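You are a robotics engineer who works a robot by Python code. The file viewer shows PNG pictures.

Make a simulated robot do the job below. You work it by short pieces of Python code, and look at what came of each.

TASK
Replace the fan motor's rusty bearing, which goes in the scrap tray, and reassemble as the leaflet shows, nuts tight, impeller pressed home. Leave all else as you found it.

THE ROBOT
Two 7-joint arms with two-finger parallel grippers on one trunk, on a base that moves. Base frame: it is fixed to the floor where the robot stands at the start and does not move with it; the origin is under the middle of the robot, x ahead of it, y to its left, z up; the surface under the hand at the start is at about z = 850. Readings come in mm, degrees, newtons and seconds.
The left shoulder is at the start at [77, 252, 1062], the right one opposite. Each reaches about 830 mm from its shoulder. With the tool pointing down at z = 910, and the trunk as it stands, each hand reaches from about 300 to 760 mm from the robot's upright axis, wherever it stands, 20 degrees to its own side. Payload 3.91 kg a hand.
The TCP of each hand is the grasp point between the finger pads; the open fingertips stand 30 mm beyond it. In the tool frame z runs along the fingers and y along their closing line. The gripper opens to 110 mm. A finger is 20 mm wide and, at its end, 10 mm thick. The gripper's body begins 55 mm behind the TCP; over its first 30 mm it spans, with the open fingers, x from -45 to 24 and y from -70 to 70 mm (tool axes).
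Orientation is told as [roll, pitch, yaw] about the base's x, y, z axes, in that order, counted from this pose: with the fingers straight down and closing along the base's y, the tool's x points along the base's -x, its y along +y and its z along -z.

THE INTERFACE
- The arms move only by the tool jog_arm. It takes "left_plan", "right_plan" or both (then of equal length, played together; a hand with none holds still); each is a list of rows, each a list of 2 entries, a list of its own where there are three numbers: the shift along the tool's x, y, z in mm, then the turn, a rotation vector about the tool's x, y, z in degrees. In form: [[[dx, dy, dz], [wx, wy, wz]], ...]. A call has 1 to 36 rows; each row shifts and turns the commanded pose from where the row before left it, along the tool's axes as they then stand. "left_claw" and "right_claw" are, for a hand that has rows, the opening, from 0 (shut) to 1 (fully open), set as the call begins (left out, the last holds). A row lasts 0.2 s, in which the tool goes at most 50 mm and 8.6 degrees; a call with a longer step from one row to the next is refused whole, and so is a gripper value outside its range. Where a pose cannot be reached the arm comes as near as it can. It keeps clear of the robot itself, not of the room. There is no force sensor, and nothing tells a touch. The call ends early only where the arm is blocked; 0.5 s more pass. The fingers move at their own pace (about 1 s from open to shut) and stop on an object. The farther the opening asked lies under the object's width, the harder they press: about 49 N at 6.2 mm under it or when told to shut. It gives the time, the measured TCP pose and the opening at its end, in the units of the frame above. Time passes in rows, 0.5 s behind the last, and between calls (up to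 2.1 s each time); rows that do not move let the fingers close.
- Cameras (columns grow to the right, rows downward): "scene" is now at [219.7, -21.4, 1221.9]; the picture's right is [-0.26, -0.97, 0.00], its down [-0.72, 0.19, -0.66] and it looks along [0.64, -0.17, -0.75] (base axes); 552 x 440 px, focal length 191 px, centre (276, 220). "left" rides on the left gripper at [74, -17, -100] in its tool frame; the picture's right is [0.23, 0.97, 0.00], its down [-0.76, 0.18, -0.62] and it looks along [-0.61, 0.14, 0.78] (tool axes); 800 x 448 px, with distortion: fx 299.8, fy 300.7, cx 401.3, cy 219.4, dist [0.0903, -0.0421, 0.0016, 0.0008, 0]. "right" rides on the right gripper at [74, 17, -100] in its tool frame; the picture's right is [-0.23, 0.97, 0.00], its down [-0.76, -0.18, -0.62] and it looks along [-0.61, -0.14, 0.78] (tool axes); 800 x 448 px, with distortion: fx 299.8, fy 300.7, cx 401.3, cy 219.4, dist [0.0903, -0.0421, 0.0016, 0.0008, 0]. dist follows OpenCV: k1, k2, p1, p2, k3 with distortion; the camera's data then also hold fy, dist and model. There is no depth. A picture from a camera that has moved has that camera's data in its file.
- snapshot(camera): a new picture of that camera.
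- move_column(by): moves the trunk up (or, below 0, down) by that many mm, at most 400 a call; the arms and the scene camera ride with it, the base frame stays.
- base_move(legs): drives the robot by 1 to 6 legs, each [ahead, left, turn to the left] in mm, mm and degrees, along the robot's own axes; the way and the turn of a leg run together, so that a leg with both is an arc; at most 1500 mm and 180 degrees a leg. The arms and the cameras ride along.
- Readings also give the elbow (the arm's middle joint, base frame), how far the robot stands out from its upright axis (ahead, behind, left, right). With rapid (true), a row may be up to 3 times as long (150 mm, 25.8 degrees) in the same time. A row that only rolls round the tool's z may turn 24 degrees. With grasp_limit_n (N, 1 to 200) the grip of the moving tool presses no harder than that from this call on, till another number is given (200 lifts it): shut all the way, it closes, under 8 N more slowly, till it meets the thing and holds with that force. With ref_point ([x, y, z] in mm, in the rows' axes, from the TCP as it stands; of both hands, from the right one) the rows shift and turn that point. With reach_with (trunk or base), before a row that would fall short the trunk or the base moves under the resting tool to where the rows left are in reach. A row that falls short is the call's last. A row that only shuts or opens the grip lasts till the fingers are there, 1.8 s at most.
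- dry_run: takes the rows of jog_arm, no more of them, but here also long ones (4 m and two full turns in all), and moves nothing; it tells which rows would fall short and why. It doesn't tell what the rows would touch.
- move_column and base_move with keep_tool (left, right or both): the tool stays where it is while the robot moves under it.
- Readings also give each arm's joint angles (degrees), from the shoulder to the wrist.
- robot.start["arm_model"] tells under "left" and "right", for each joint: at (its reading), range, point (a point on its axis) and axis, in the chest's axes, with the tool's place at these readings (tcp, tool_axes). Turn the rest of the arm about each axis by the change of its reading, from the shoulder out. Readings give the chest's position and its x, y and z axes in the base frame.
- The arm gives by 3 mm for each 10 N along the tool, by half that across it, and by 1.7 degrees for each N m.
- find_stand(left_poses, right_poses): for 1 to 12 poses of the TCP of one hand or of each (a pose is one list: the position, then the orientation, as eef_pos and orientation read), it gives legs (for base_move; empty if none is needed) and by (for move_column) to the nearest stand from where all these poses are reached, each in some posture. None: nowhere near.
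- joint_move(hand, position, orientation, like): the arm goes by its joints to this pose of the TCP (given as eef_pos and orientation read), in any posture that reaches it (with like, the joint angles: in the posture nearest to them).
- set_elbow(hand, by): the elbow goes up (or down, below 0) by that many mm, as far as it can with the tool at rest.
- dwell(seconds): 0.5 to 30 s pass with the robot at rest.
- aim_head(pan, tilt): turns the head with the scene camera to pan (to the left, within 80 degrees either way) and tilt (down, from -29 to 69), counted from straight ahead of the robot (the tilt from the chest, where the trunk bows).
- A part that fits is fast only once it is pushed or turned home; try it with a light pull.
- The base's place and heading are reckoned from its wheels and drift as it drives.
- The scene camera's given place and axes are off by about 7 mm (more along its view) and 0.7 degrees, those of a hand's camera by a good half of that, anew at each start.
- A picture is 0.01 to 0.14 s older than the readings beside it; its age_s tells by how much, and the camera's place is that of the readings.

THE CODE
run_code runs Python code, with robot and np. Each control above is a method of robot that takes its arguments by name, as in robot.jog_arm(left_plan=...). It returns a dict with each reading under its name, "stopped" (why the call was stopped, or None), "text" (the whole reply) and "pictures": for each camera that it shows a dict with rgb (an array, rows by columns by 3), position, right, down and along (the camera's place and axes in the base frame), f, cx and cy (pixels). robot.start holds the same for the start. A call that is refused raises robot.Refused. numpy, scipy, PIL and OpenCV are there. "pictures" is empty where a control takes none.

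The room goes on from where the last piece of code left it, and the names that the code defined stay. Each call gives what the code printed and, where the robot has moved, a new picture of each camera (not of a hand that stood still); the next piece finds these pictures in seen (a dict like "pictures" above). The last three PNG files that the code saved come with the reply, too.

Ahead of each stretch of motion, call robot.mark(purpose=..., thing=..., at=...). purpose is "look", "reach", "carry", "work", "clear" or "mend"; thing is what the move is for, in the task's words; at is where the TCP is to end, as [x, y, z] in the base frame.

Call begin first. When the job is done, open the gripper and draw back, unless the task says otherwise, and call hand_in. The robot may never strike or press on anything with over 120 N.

Request:
begin()

```text
The code runs in /workdir/runs/start0.
clock: 0.0
left_eef_pos: [431.4, 32.0, 1081.7]
left_orientation: [0.0, 0.1, 0.0]
left_opening: 110.1
left_joint angles: [139.3, 16.5, -73.5, 97.9, -69.9, 108.0, -93.0]
left_elbow: [388.9, 320.5, 1166.7]
right_eef_pos: [470.0, -302.9, 1036.6]
right_orientation: [-0.1, -0.1, 0.0]
right_opening: 110.2
right_joint angles: [1.9, 133.6, 39.6, 106.8, 125.5, -80.6, 39.7]
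right_elbow: [218.3, -482.3, 1261.9]
trunk travel left (down, up): [-325.0, 189.0]
robot x, y, heading: [2.6, 2.0, -0.3]
stands out: [523.0, 311.0, 384.0, 561.0]
chest position: [60.3, 0.6, 1073.2]
chest axes: [[0.8457, 0.0, -0.5337], [0.0, 1.0, 0.0], [0.5337, 0.0, 0.8457]]
head pan, tilt: [-14.8, 48.5]
at 0 s; pictures: scene, right, left
```

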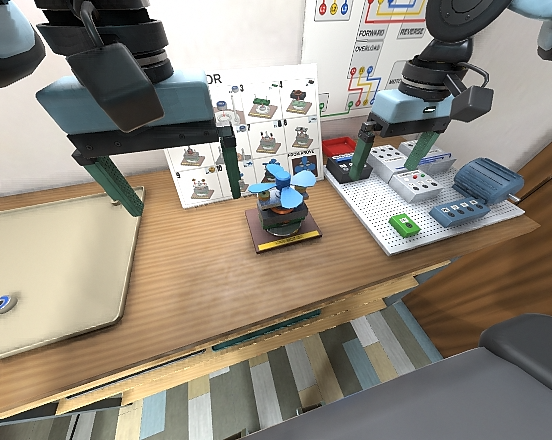

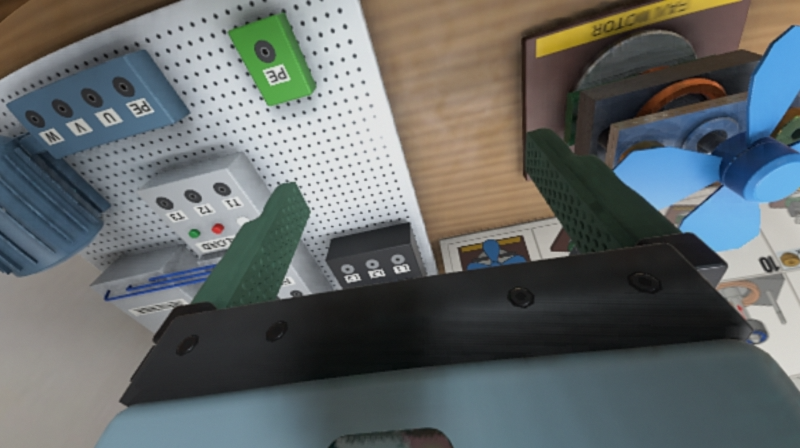

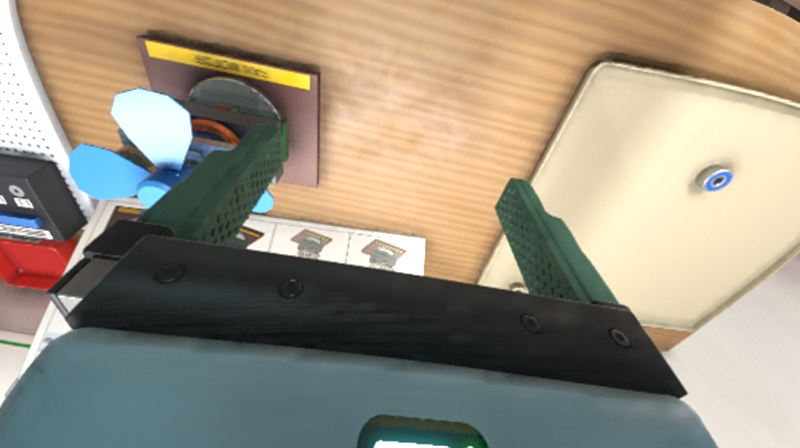

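```python
import numpy as np, cv2, json
from PIL import Image
print(robot.start.keys())
for k,v in robot.start.items():
    if k not in('pictures',): print(k, v)
P=robot.start['pictures']
for k in P:
    print(k, {a:(b if a!='rgb' else b.shape) for a,b in P[k].items()})
def crop(img,x0,y0,x1,y1,s,name):
    im=Image.fromarray(np.ascontiguousarray(img[y0:y1,x0:x1])).resize((int((x1-x0)*s),int((y1-y0)*s)),Image.LANCZOS); im.save(name)
crop(P['scene']['rgb'],150,50,370,270,5,'a.png')
crop(P['scene']['rgb'],0,0,552,440,2.5,'b.png')
```

```text
dict_keys(['stopped', 'text', 'clock', 'left_eef_pos', 'left_orientation', 'left_opening', 'left_joint angles', 'left_elbow', 'right_eef_pos', 'right_orientation', 'right_opening', 'right_joint angles', 'right_elbow', 'trunk travel left (down, up)', 'robot x, y, heading', 'stands out', 'chest position', 'chest axes', 'head pan, tilt', 'pictures', 'arm_model'])
stopped None
text clock: 0.0
left_eef_pos: [431.4, 32.0, 1081.7]
left_orientation: [0.0, 0.1, 0.0]
left_opening: 110.1
left_joint angles: [139.3, 16.5, -73.5, 97.9, -69.9, 108.0, -93.0]
left_elbow: [388.9, 320.5, 1166.7]
right_eef_pos: [470.0, -302.9, 1036.6]
right_orientation: [-0.1, -0.1, 0.0]
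right_opening: 110.2
right_joint angles: [1.9, 133.6, 39.6, 106.8, 125.5, -80.6, 39.7]
right_elbow: [218.3, -482.3, 1261.9]
trunk travel left (down, up): [-325.0, 189.0]
robot x, y, heading: [2.6, 2.0, -0.3]
stands out: [523.0, 311.0, 384.0, 561.0]
chest position: [60.3, 0.6, 1073.2]
chest axes: [[0.8457, 0.0, -0.5337], [0.0, 1.0, 0.0], [0.5337, 0.0, 0.8457]]
head pan, tilt: [-14.8, 48.5]
clock 0.0
left_eef_pos [431.4, 32.0, 1081.7]
left_orientation [0.0, 0.1, 0.0]
left_opening 110.1
left_joint angles [139.3, 16.5, -73.5, 97.9, -69.9, 108.0, -93.0]
left_elbow [388.9, 320.5, 1166.7]
right_eef_pos [470.0, -302.9, 1036.6]
right_orientation [-0.1, -0.1, 0.0]
right_opening 110.2
right_joint angles [1.9, 133.6, 39.6, 106.8, 125.5, -80.6, 39.7]
right_elbow [218.3, -482.3, 1261.9]
trunk travel left (down, up) [-325.0, 189.0]
robot x, y, heading [2.6, 2.0, -0.3]
stands out [523.0, 311.0, 384.0, 561.0]
chest position [60.3, 0.6, 1073.2]
chest axes [[0.8457, 0.0, -0.5337], [0.0, 1.0, 0.0], [0.5337, 0.0, 0.8457]]
head pan, tilt [-14.8, 48.5]
arm_model {'left': {'at': [139.28, 16.52, -73.47, 97.87, -69.9, 108.04, -92.96], 'range': [[-66.0, 170.0], [-23.0, 147.0], [-147.0, 147.0], [2.0, 144.0], [-164.0, 164.0], [-115.0, 115.0], [-172.0, 172.0]], 'point': [[20.0, 182.0, 0.0], [20.0, 252.0, 0.0], [82.4, 280.4, 72.5], [227.0, 319.1, 253.6], [233.3, 230.4, 305.2], [207.6, 32.1, 365.6], [236.9, 32.1, 319.1]], 'axis': [[0.0, -1.0, 0.0], [-0.7579, 0.0, 0.6523], [-0.6254, -0.2844, -0.7266], [0.7794, -0.2728, -0.564], [0.1231, 0.9494, -0.289], [0.8448, 0.0525, 0.5325], [-0.5333, 0.0005, 0.8459]], 'slides': [False, False, False, False, False, False, False], 'tcp': [308.9, 32.0, 204.9], 'tool_axes': [[-0.8459, -0.0009, -0.5333], [-0.0005, 1.0, -0.0009], [0.5333, -0.0005, -0.8459]]}, 'right': {'at':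 [1.94, 133.6, 39.6, 106.81, 125.46, -80.58, 39.69], 'range': [[-66.0, 170.0], [-23.0, 147.0], [-147.0, 147.0], [2.0, 144.0], [-164.0, 164.0], [-115.0, 115.0], [-172.0, 172.0]], 'point': [[20.0, -182.0, 0.0], [20.0, -252.0, 0.0], [17.7, -324.3, 68.8], [34.9, -479.8, 244.0], [112.4, -434.8, 294.3], [264.7, -303.2, 350.1], [294.1, -303.2, 303.6]], 'axis': [[0.0, -1.0, 0.0], [-0.9994, 0.0, -0.0338], [-0.0233, -0.7241, 0.6893], [-0.6559, 0.5314, 0.5361], [0.729, 0.6302, 0.2672], [0.54, -0.7694, 0.3412], [0.5343, 0.0001, -0.8453]], 'slides': [False, False, False, False, False, False, False], 'tcp': [366.2, -303.2, 189.5], 'tool_axes': [[-0.8453, -0.0001, -0.5343], [-0.0002, 1.0, 0.0], [0.5343, 0.0001, -0.8453]]}}
scene {'position': array([ 219.7,  -21.4, 1221.9]), 'right': array([-0.2559, -0.9667,  0.    ]), 'down': array([-0.7241,  0.1917, -0.6625]), 'along': array([ 0.6405, -0.1695, -0.749 ]), 'f': 190.6, 'cx': 276.0, 'cy': 220.0, 'age_s': 0.037, 'rgb': (440, 552, 3)}
right {'position': array([ 397.1, -287.1, 1137.2]), 'right': array([0.227 , 0.9739, 0.0015]), 'down': array([ 0.76  , -0.1782,  0.6251]), 'along': array([ 0.609 , -0.1407, -0.7806]), 'f': 299.8, 'cx': 401.3, 'cy': 219.4, 'fy': 300.7, 'dist': array([ 0.0903, -0.0421,  0.0016,  0.0008,  0.    ]), 'model': 'radial', 'age_s': 0.029, 'rgb': (448, 800, 3)}
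left {'position': array([ 357.3,   13.7, 1181.8]), 'right': array([-0.2279,  0.9737, -0.0023]), 'down': array([0.7624, 0.1799, 0.6216]), 'along': array([ 0.6056,  0.1399, -0.7834]), 'f': 299.8, 'cx': 401.3, 'cy': 219.4, 'fy': 300.7, 'dist': array([ 0.0903, -0.0421,  0.0016,  0.0008,  0.    ]), 'model': 'radial', 'age_s': 0.04, 'rgb': (448, 800, 3)}
at 0 s; pictures: a.png, b.png
```

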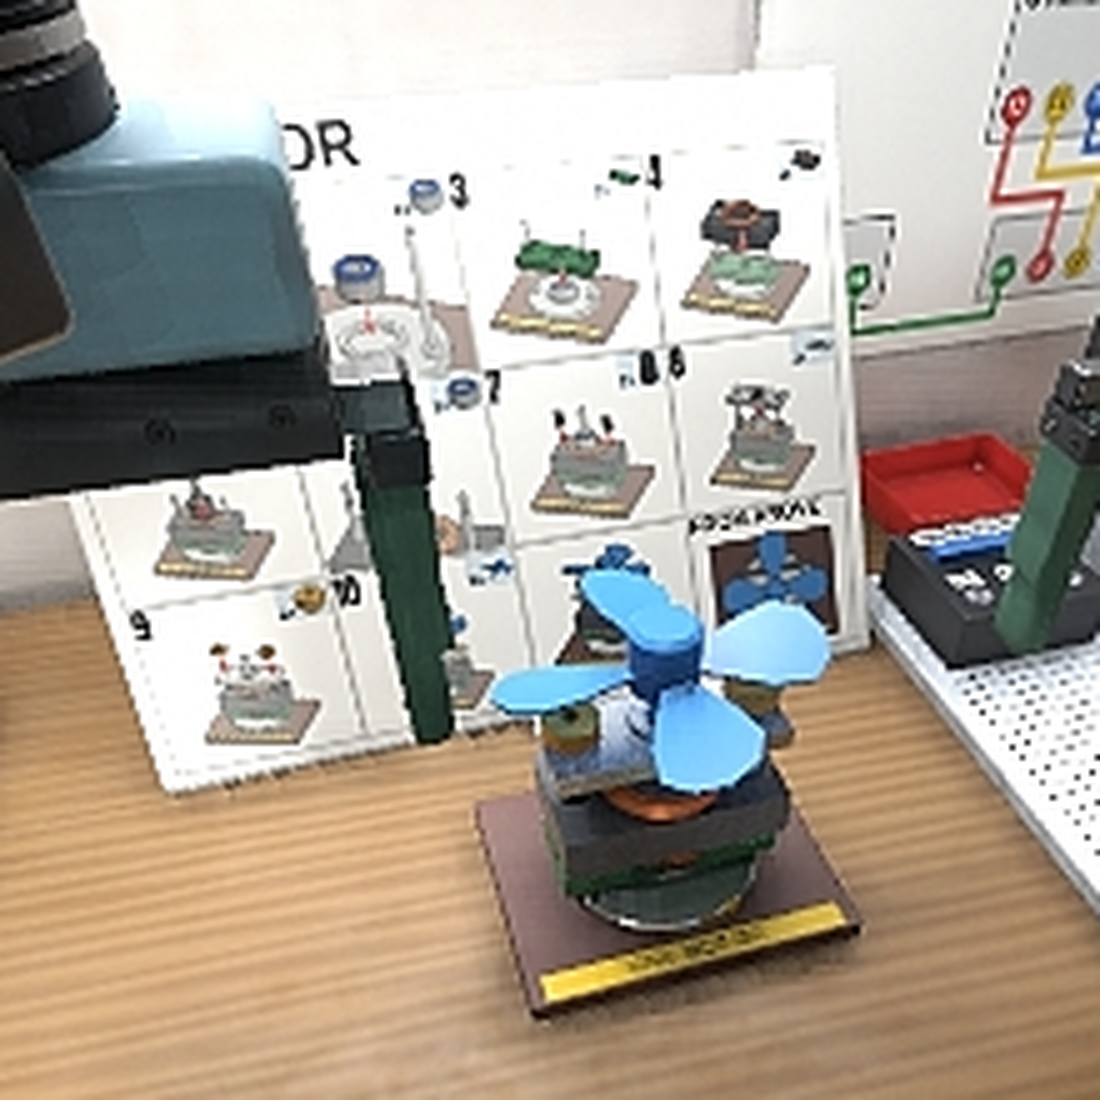

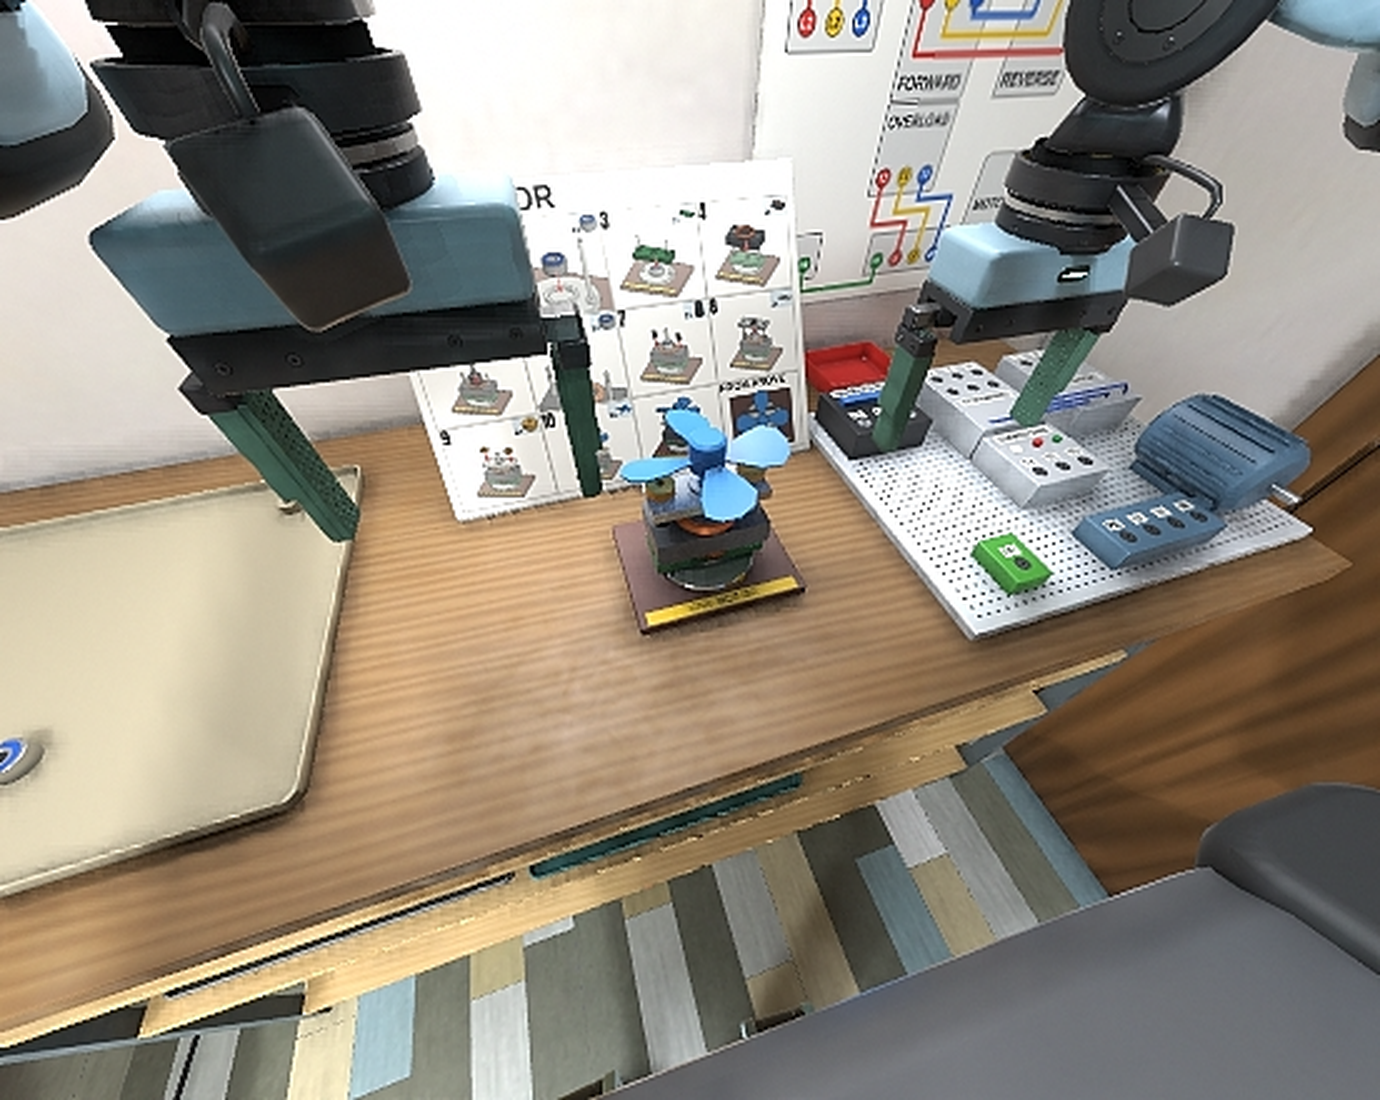

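```python
from scipy.spatial.transform import Rotation as Rot
np.set_printoptions(precision=2,suppress=True)
def camR(c): return np.stack([c['right'],c['down'],c['along']],1)
def Kof(c): return np.array([[c['f'],0,c['cx']],[0,c.get('fy',c['f']),c['cy']],[0,0,1.]])
def Dof(c): return np.array(c.get('dist',np.zeros(5)),float)
def ray(c,u,v):
    p=cv2.undistortPointsIter(np.array([[[u,v]]],float),Kof(c),Dof(c),None,None,(cv2.TERM_CRITERIA_COUNT|cv2.TERM_CRITERIA_EPS,60,1e-9))[0,0]
    d=camR(c)@np.array([p[0],p[1],1.]); return np.array(c['position'],float),d/np.linalg.norm(d)
def onz(c,u,v,z):
    o,d=ray(c,u,v); return o+d*(z-o[2])/d[2]
def proj(c,p):
    p=np.atleast_2d(np.array(p,float)); q=(p-c['position'])@camR(c)
    uv,_=cv2.projectPoints(q.reshape(-1,1,3),np.zeros(3),np.zeros(3),Kof(c),Dof(c)); return uv.reshape(-1,2).squeeze()
def tri(obs):
    A=np.zeros((3,3));b=np.zeros(3)
    for c,u,v in obs:
        o,d=ray(c,u,v);M=np.eye(3)-np.outer(d,d);A+=M;b+=M@o
    p=np.linalg.solve(A,b); return p,[np.round(proj(c,p)-[u,v],1) for c,u,v in obs]
S0=P['scene'];L0=P['left'];R0=P['right']
for n,(u,v) in dict(baseFL=(257,253),baseFR=(322,236),baseBL=(245,211),leafL=(184,209),leafR=(323,180),trayFR=(119,320),trayBR=(145,187),bear=(3,303),x=(115,202),red=(339,146),edge1=(100,376),edge2=(450,258),boardFL=(389,255)).items():
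    print(n,onz(S0,u,v,850))
print('L', [onz(L0,*p,855) for p in [(137,37),(320,67),(318,185),(716,179),(600,62),(517,288),(690,330)]])
print('R', [onz(R0,*p,855) for p in [(523,37),(524,176)]])
print(tri([(S0,283,176),(L0,157,192),(R0,777,178)]))
print(tri([(S0,257,252),(L0,320,67)]))
print(tri([(S0,322,235),(L0,137,37),(R0,523,37)]))
crop(L0['rgb'],40,20,340,260,4,'a.png')
crop(R0['rgb'],500,0,800,260,4,'b.png')
crop(L0['rgb'],460,120,780,340,4,'c.png')
```

```text
baseFL [452.49 -38.6  850.  ]
baseFR [ 459.1  -200.14  850.  ]
baseBL [590.87 -32.45 850.  ]
leafL [641.33 128.27 850.  ]
leafR [ 664.4  -294.62  850.  ]
trayFR [379.57 225.28 850.  ]
trayBR [771.87 249.32 850.  ]
bear [467.65 444.1  850.  ]
x [720.87 319.37 850.  ]
red [ 852.69 -447.5   850.  ]
edge1 [301.54 232.07 850.  ]
edge2 [ 330.51 -449.31  850.  ]
boardFL [ 371.69 -323.57  850.  ]
L [array([ 458.59, -211.24,  855.  ]), array([443.48, -48.56, 855.  ]), array([580.06, -43.48, 855.  ]), array([462.57, 424.82, 855.  ]), array([380.01, 212.75, 855.  ]), array([706.83, 292.06, 855.  ]), array([738.06, 642.57, 855.  ])]
R [array([ 458.92, -201.94,  855.  ]), array([ 589.41, -197.11,  855.  ])]
(array([ 516.61, -120.42, 1000.53]), [array([ 3.1, -0.6]), array([8.9, 5.9]), array([ 3.7, -6.7])])
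(array([434.33, -40.07, 885.13]), [array([ 1.1, -0.9]), array([ 3.2, -0.7])])
(array([ 457.1 , -202.48,  859.77]), [array([ 2., -1.]), array([6.7, 1.6]), array([ 1.3, -1.5])])
at 0 s; pictures: a.png, b.png, c.png
```

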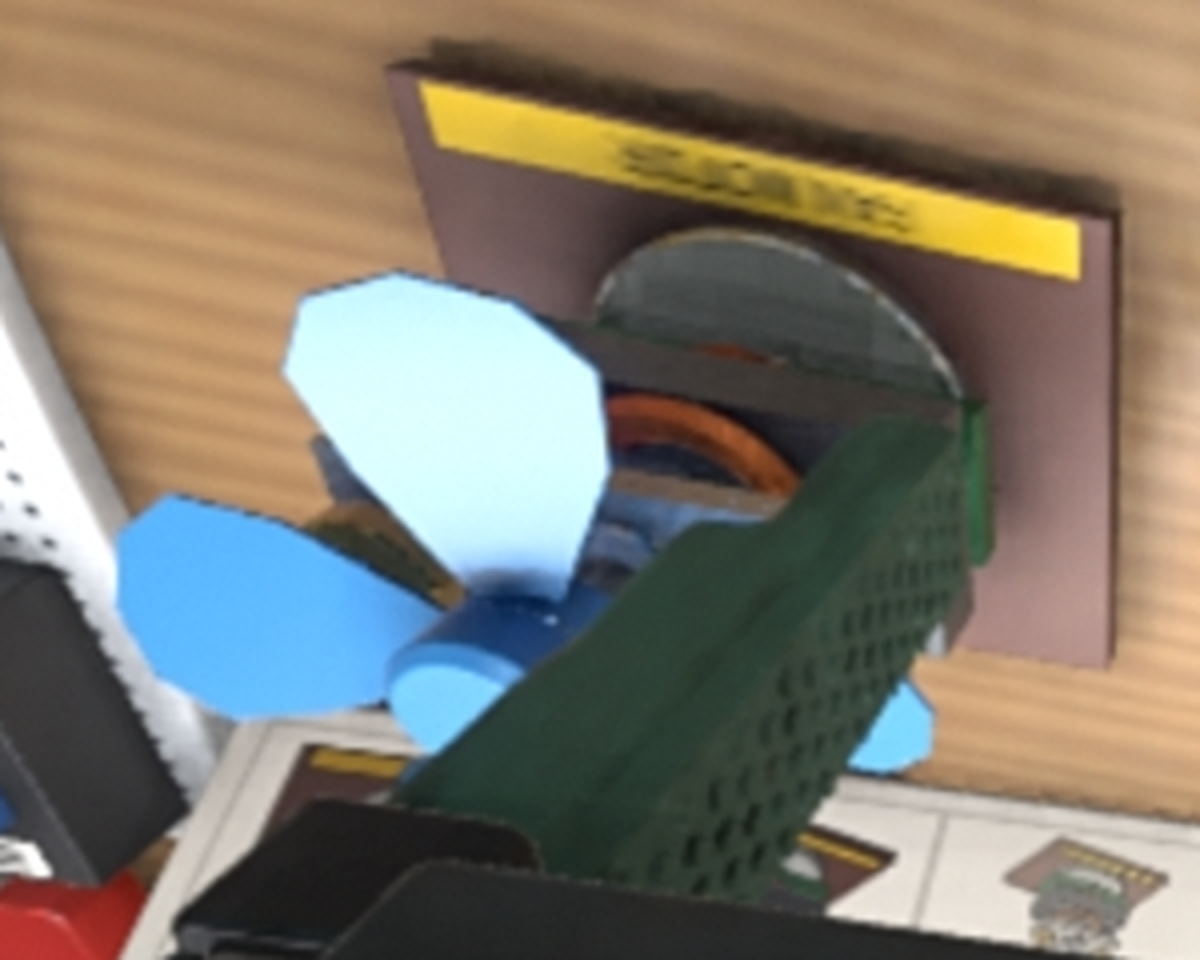

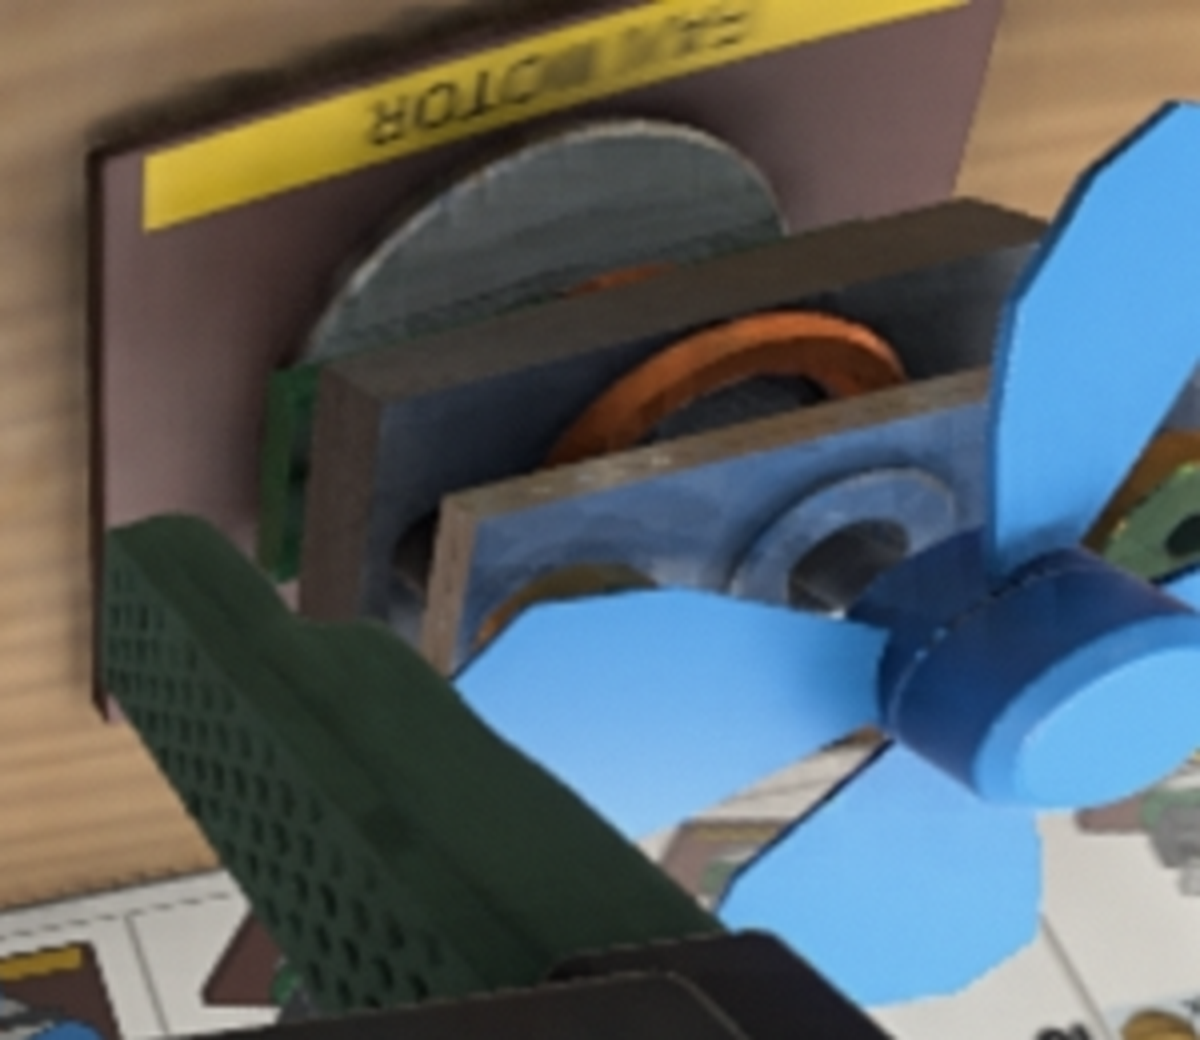

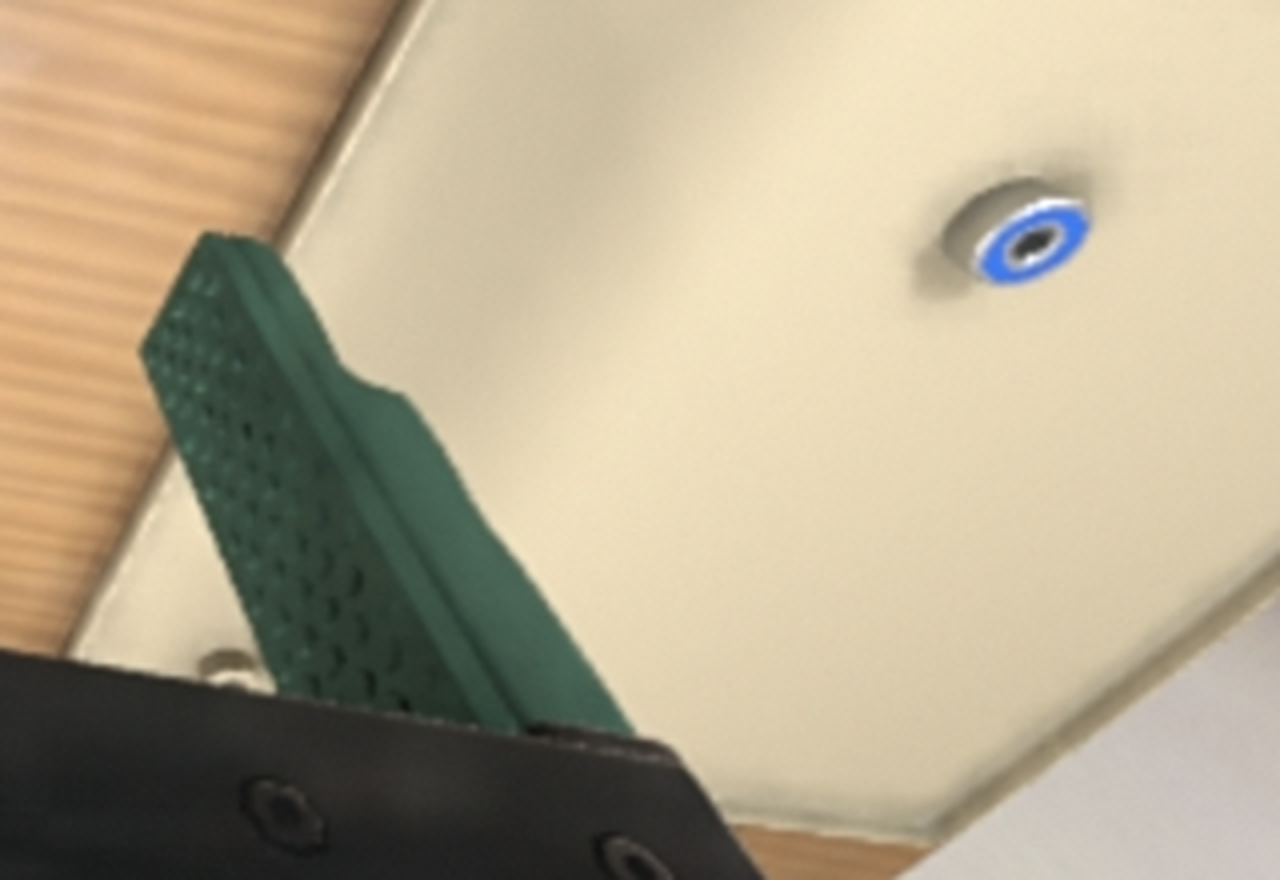

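```python
robot.mark(purpose="look",thing="parts tray and new bearing",at=[431,32,1082])
r=robot.aim_head(pan=30,tilt=42)
print(r['text'])
S1=robot.snapshot(camera='scene')['pictures']['scene']
crop(S1['rgb'],0,0,552,440,2.5,'a.png')
crop(S0['rgb'],310,120,400,190,10,'b.png')
```

```text
clock: 1.5
left_eef_pos: [431.4, 32.0, 1081.7]
left_orientation: [0.0, 0.1, 0.1]
left_opening: 110.1
left_joint angles: [139.3, 16.5, -73.5, 97.9, -69.9, 108.0, -93.0]
left_elbow: [388.9, 320.5, 1166.7]
right_eef_pos: [470.0, -302.9, 1036.6]
right_orientation: [-0.1, -0.1, 0.0]
right_opening: 110.2
right_joint angles: [1.9, 133.6, 39.6, 106.8, 125.5, -80.6, 39.7]
right_elbow: [218.3, -482.3, 1261.9]
trunk travel left (down, up): [-325.0, 189.0]
robot x, y, heading: [2.6, 2.0, -0.3]
stands out: [523.0, 311.0, 384.0, 561.0]
chest position: [60.3, 0.6, 1073.2]
chest axes: [[0.8457, 0.0, -0.5337], [0.0, 1.0, 0.0], [0.5337, 0.0, 0.8457]]
head pan, tilt: [30.0, 42.1]
at 2 s; pictures: scene, a.png, b.png
```

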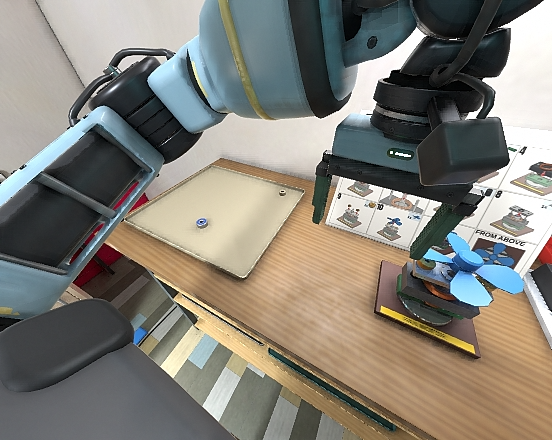

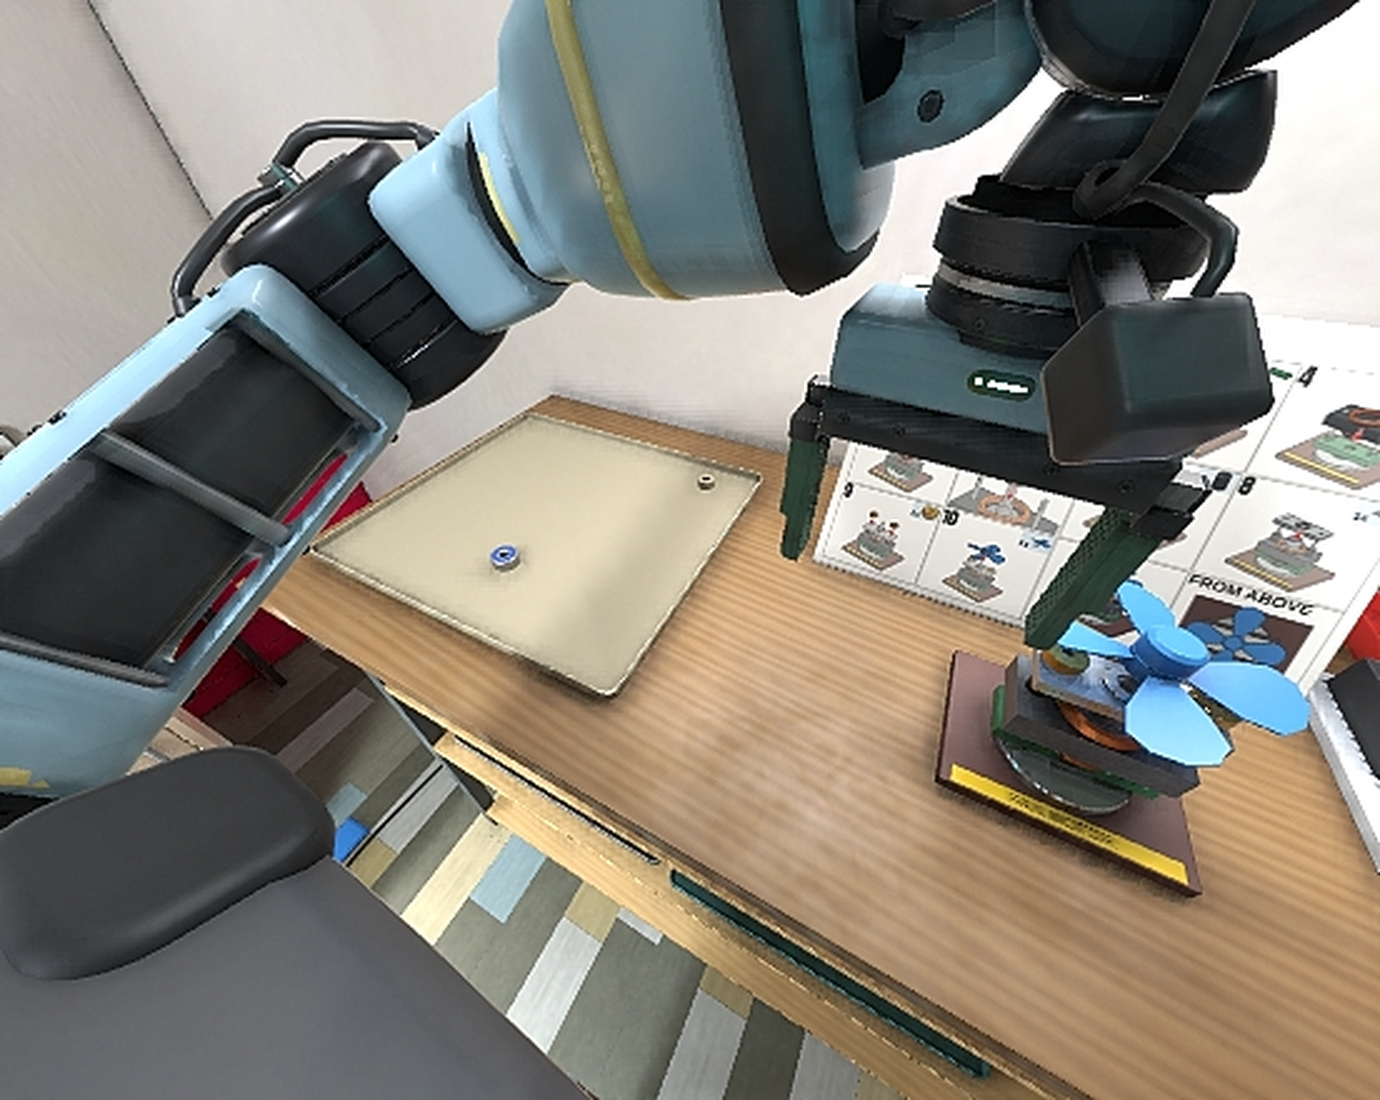

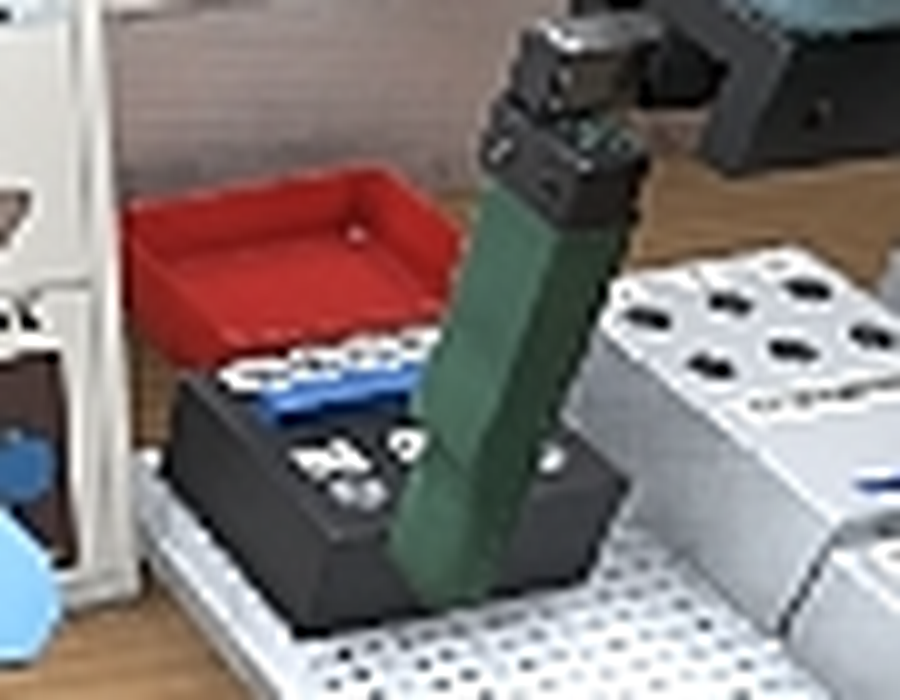

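```python
from scipy.spatial.transform import Slerp
RD=np.diag([-1.,1,-1])
def Rrpy(o): return Rot.from_euler('xyz',o,degrees=True).as_matrix()@RD
def rpy(R): return Rot.from_matrix(R@RD.T).as_euler('xyz',degrees=True)
last=dict(robot.start)
CMD={h:(np.array(robot.start[h+'_eef_pos'],float),Rrpy(robot.start[h+'_orientation'])) for h in('left','right')}
def meas(h): return np.array(last[h+'_eef_pos'],float),Rrpy(last[h+'_orientation'])
def rows_from(p,R,poses):
    rows=[]
    for q,Q in poses:
        rows.append([(R.T@(q-p)).tolist(),Rot.from_matrix(R.T@Q).as_rotvec(degrees=True).tolist()]); p,R=q,Q
    return rows
def interp(p,R,wps,step=40,ast=8.0):
    # wps: (pos, rpy[, step]) ; straight segments
    out=[]
    for w in wps:
        q=np.array(w[0],float);Q=R if w[1] is None else Rrpy(w[1]); st=w[2] if len(w)>2 else step
        rv=Rot.from_matrix(R.T@Q).as_rotvec(degrees=True)
        a=np.linalg.norm(rv)
        n=max(1,int(np.ceil(np.linalg.norm(q-p)/st-1e-6)),int(np.ceil(a/ast-1e-6)))
        for i in range(1,n+1):
            out.append((p+(q-p)*i/n,R@Rot.from_rotvec(rv*i/n,degrees=True).as_matrix()))
        p,R=q,Q
    return out
def show(r,hs=('left','right')):
    print('t',r['clock'],'stopped',r['stopped'])
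    for h in hs: print(' ',h,r[h+'_eef_pos'],r[h+'_orientation'],'open',r[h+'_opening'],'q',r[h+'_joint angles'],'elb',r[h+'_elbow'])
def dry(h,wps,start=None):
    p,R=start or CMD[h]
    rows=rows_from(p,R,[(np.array(w[0],float),Rrpy(w[1])) for w in wps])
    r=robot.dry_run(**{h+'_plan':rows}); print(r['text'])
print(tri([(S0,317,64),(S1,551,131)]))
print('bear',tri([(S1,201.5,221.5),(L0,718,181),(S0,3,301)]))
print('ring',onz(S1,282.5,192,860))
for u,v in [(323,140),(348,137),(357,145),(329,150)]: print('red',onz(S0,u,v,875))
# leaflet plane
A=onz(S0,184,209,850);B=onz(S0,323,180,850);e=(B-A)/np.linalg.norm(B-A)
o,d=ray(S0,317,64);t=((B-o)@e)/(d@e);T=o+t*d;print('top right',T,np.linalg.norm(T-B))
dry('left',[([540,20,1100],[0,-48,-22])])
```

```text
(array([-615.04,  384.7 , 1382.15]), [array([6.1, 4.2]), array([-9.3, -7.2])])
bear (array([467.85, 442.23, 849.87]), [array([ 0.8, -0.1]), array([3. , 2.2]), array([1.3, 1.6])])
ring [709.81 303.5  860.  ]
red [ 868.91 -381.12  875.  ]
red [ 866.91 -487.06  875.  ]
red [ 799.88 -487.25  875.  ]
red [ 792.69 -370.37  875.  ]
top right [ 805.15 -286.94 1119.15] 303.8286849471705
every row is in reach
at 2 s; pictures: scene
```

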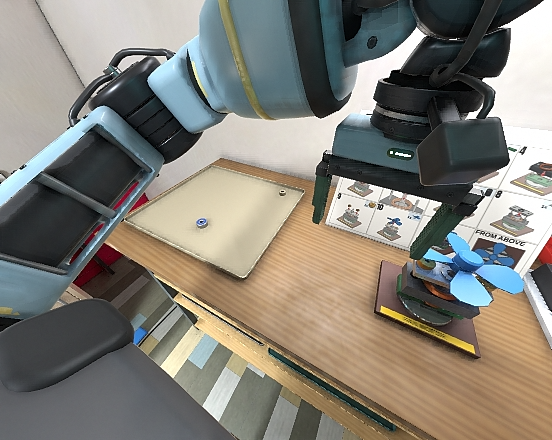

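```python
LOG=[]
def upd(r):
    global last
    last=r; return r
def go(h,wps,claw=None,step=40,ast=8.0,hold=0,quiet=False,**kw):
    p,R=CMD[h]
    poses=interp(p,R,wps,step,ast)
    poses+= [poses[-1]]*hold
    assert len(poses)<=36,len(poses)
    a={h+'_plan':rows_from(p,R,poses)}
    if claw is not None: a[h+'_claw']=float(np.clip(claw/110.,0,1))
    r=upd(robot.jog_arm(**a,**kw))
    CMD[h]=poses[-1]
    m=meas(h)
    if not quiet or r['stopped']:
        show(r,(h,)); print('  cmd',CMD[h][0],rpy(CMD[h][1]),'err',m[0]-CMD[h][0])
    LOG.append(r)
    return r
def camof(h,p,R):
    s=1 if h=='left' else -1
    c=dict(P[h]); p0,R0_=np.array(robot.start[h+'_eef_pos']),Rrpy(robot.start[h+'_orientation'])
    c['position']=p+R@(R0_.T@(P[h]['position']-p0))
    for k in('right','down','along'): c[k]=R@R0_.T@P[h][k]
    return c
corn=[A,B,T,T+A-B]
for pos,o in [([560,-50,1120],[0,-38,-15]),([560,-60,1110],[8,-42,-20]),([550,-60,1110],[-8,-42,-5])]:
    c=camof('left',np.array(pos,float),Rrpy(o)); print(c['position'],proj(c,corn).round().tolist())
```

```text
[ 439.28  -36.6  1153.05] [[678.0, -54.0], [212.0, -39.0], [234.0, 244.0], [598.0, 293.0]]
[ 436.53  -49.15 1131.98] [[681.0, -99.0], [177.0, -51.0], [240.0, 249.0], [607.0, 267.0]]
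[ 426.96  -53.46 1135.76] [[710.0, -8.0], [236.0, -80.0], [228.0, 219.0], [574.0, 310.0]]
at 2 s; pictures: none, as the robot has not moved
```

```python
corn=[A+(T-B)*0.03,B+(T-B)*0.03,B+(T-B)*0.87,A+(T-B)*0.87]
for pos,o in [([545,-50,1105],[0,-30,-14]),([550,-50,1100],[3,-30,-15]),([550,-50,1110],[2,-28,-15])]:
    c=camof('left',np.array(pos,float),Rrpy(o)); print(c['position'],proj(c,corn).round().tolist())
robot.mark(purpose="look",thing="leaflet",at=[550,-50,1105])
r=go('left',[([550,-50,1105],[2,-29,-15])],step=30)
L1=r['pictures']['left']
im=np.rot90(L1['rgb'],2); crop(im,130,130,660,448,2.8,'a.png')
```

```text
[ 429.66  -40.1  1154.44] [[626.0, 34.0], [219.0, 39.0], [221.0, 260.0], [592.0, 296.0]]
[ 434.03  -43.26 1148.49] [[616.0, 24.0], [199.0, 39.0], [211.0, 268.0], [591.0, 290.0]]
[ 436.    -42.   1162.78] [[613.0, 28.0], [210.0, 44.0], [215.0, 267.0], [593.0, 289.0]]
t 3.0 stopped None
  left [550.5, -49.5, 1104.6] [2.1, -28.9, -14.9] open 110.1 q [146.6, 6.1, -84.3, 82.5, -93.6, 89.8, -117.1] elb [381.7, 259.0, 1202.8]
  cmd [ 550.  -50. 1105.] [  2. -29. -15.] err [ 0.5  0.5 -0.4]
Traceback (most recent call last):
  File "code6", line 7, in <module>
    L1=r['pictures']['left']
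       ~~~~~~~~~~~~~^^^^^^^^
KeyError: 'left'
at 3 s; pictures: scene, left
```

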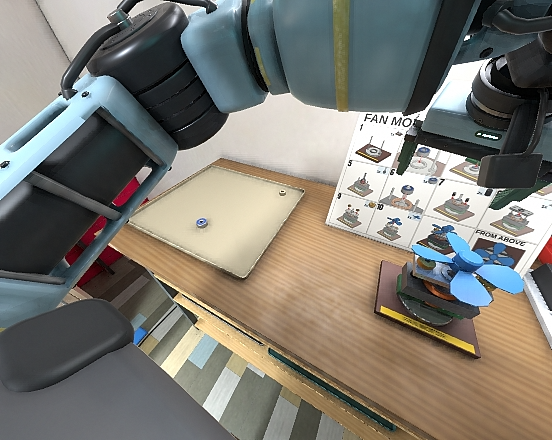

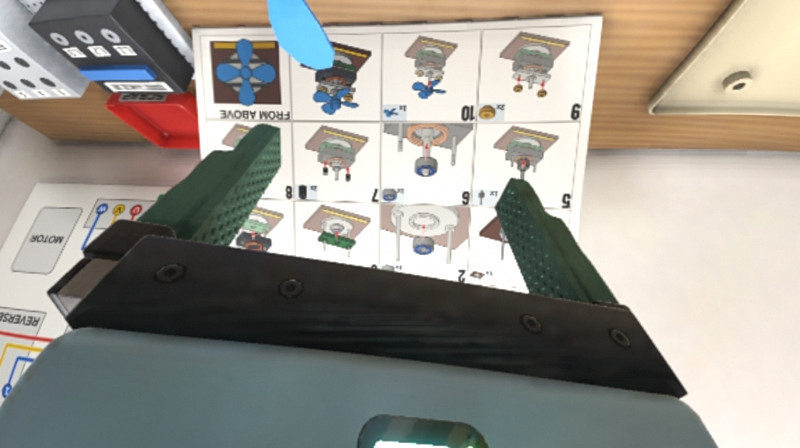

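```python
print(r['pictures'].keys())
def snap(c): return robot.snapshot(camera=c)['pictures'][c]
def snapavg(c,n=6):
    ps=[snap(c) for i in range(n)]
    p=dict(ps[-1]); p['rgb']=np.mean([q['rgb'].astype(float) for q in ps],0).round().astype(np.uint8); return p
L1=snapavg('left')
print(robot.snapshot(camera='left')['clock'])
im=np.rot90(L1['rgb'],2)
crop(im,190,150,420,440,5,'a.png')
crop(im,390,150,620,440,5,'b.png')
S2=snapavg('scene')
crop(S2['rgb'],320,100,552,290,6,'c.png')
```

```text
dict_keys([])
Traceback (most recent call last):
  File "code7", line 8, in <module>
    print(robot.snapshot(camera='left')['clock'])
          ~~~~~~~~~~~~~~~~~~~~~~~~~~~~~^^^^^^^^^
KeyError: 'clock'
at 3 s; pictures: none, as the robot has not moved
```

```python
im=np.rot90(L1['rgb'],2)
crop(im,190,150,420,440,5,'a.png')
crop(im,390,150,620,440,5,'b.png')
S2=snapavg('scene')
crop(S2['rgb'],320,100,552,290,6,'c.png')
```

```text
at 3 s; pictures: a.png, b.png, c.png
```

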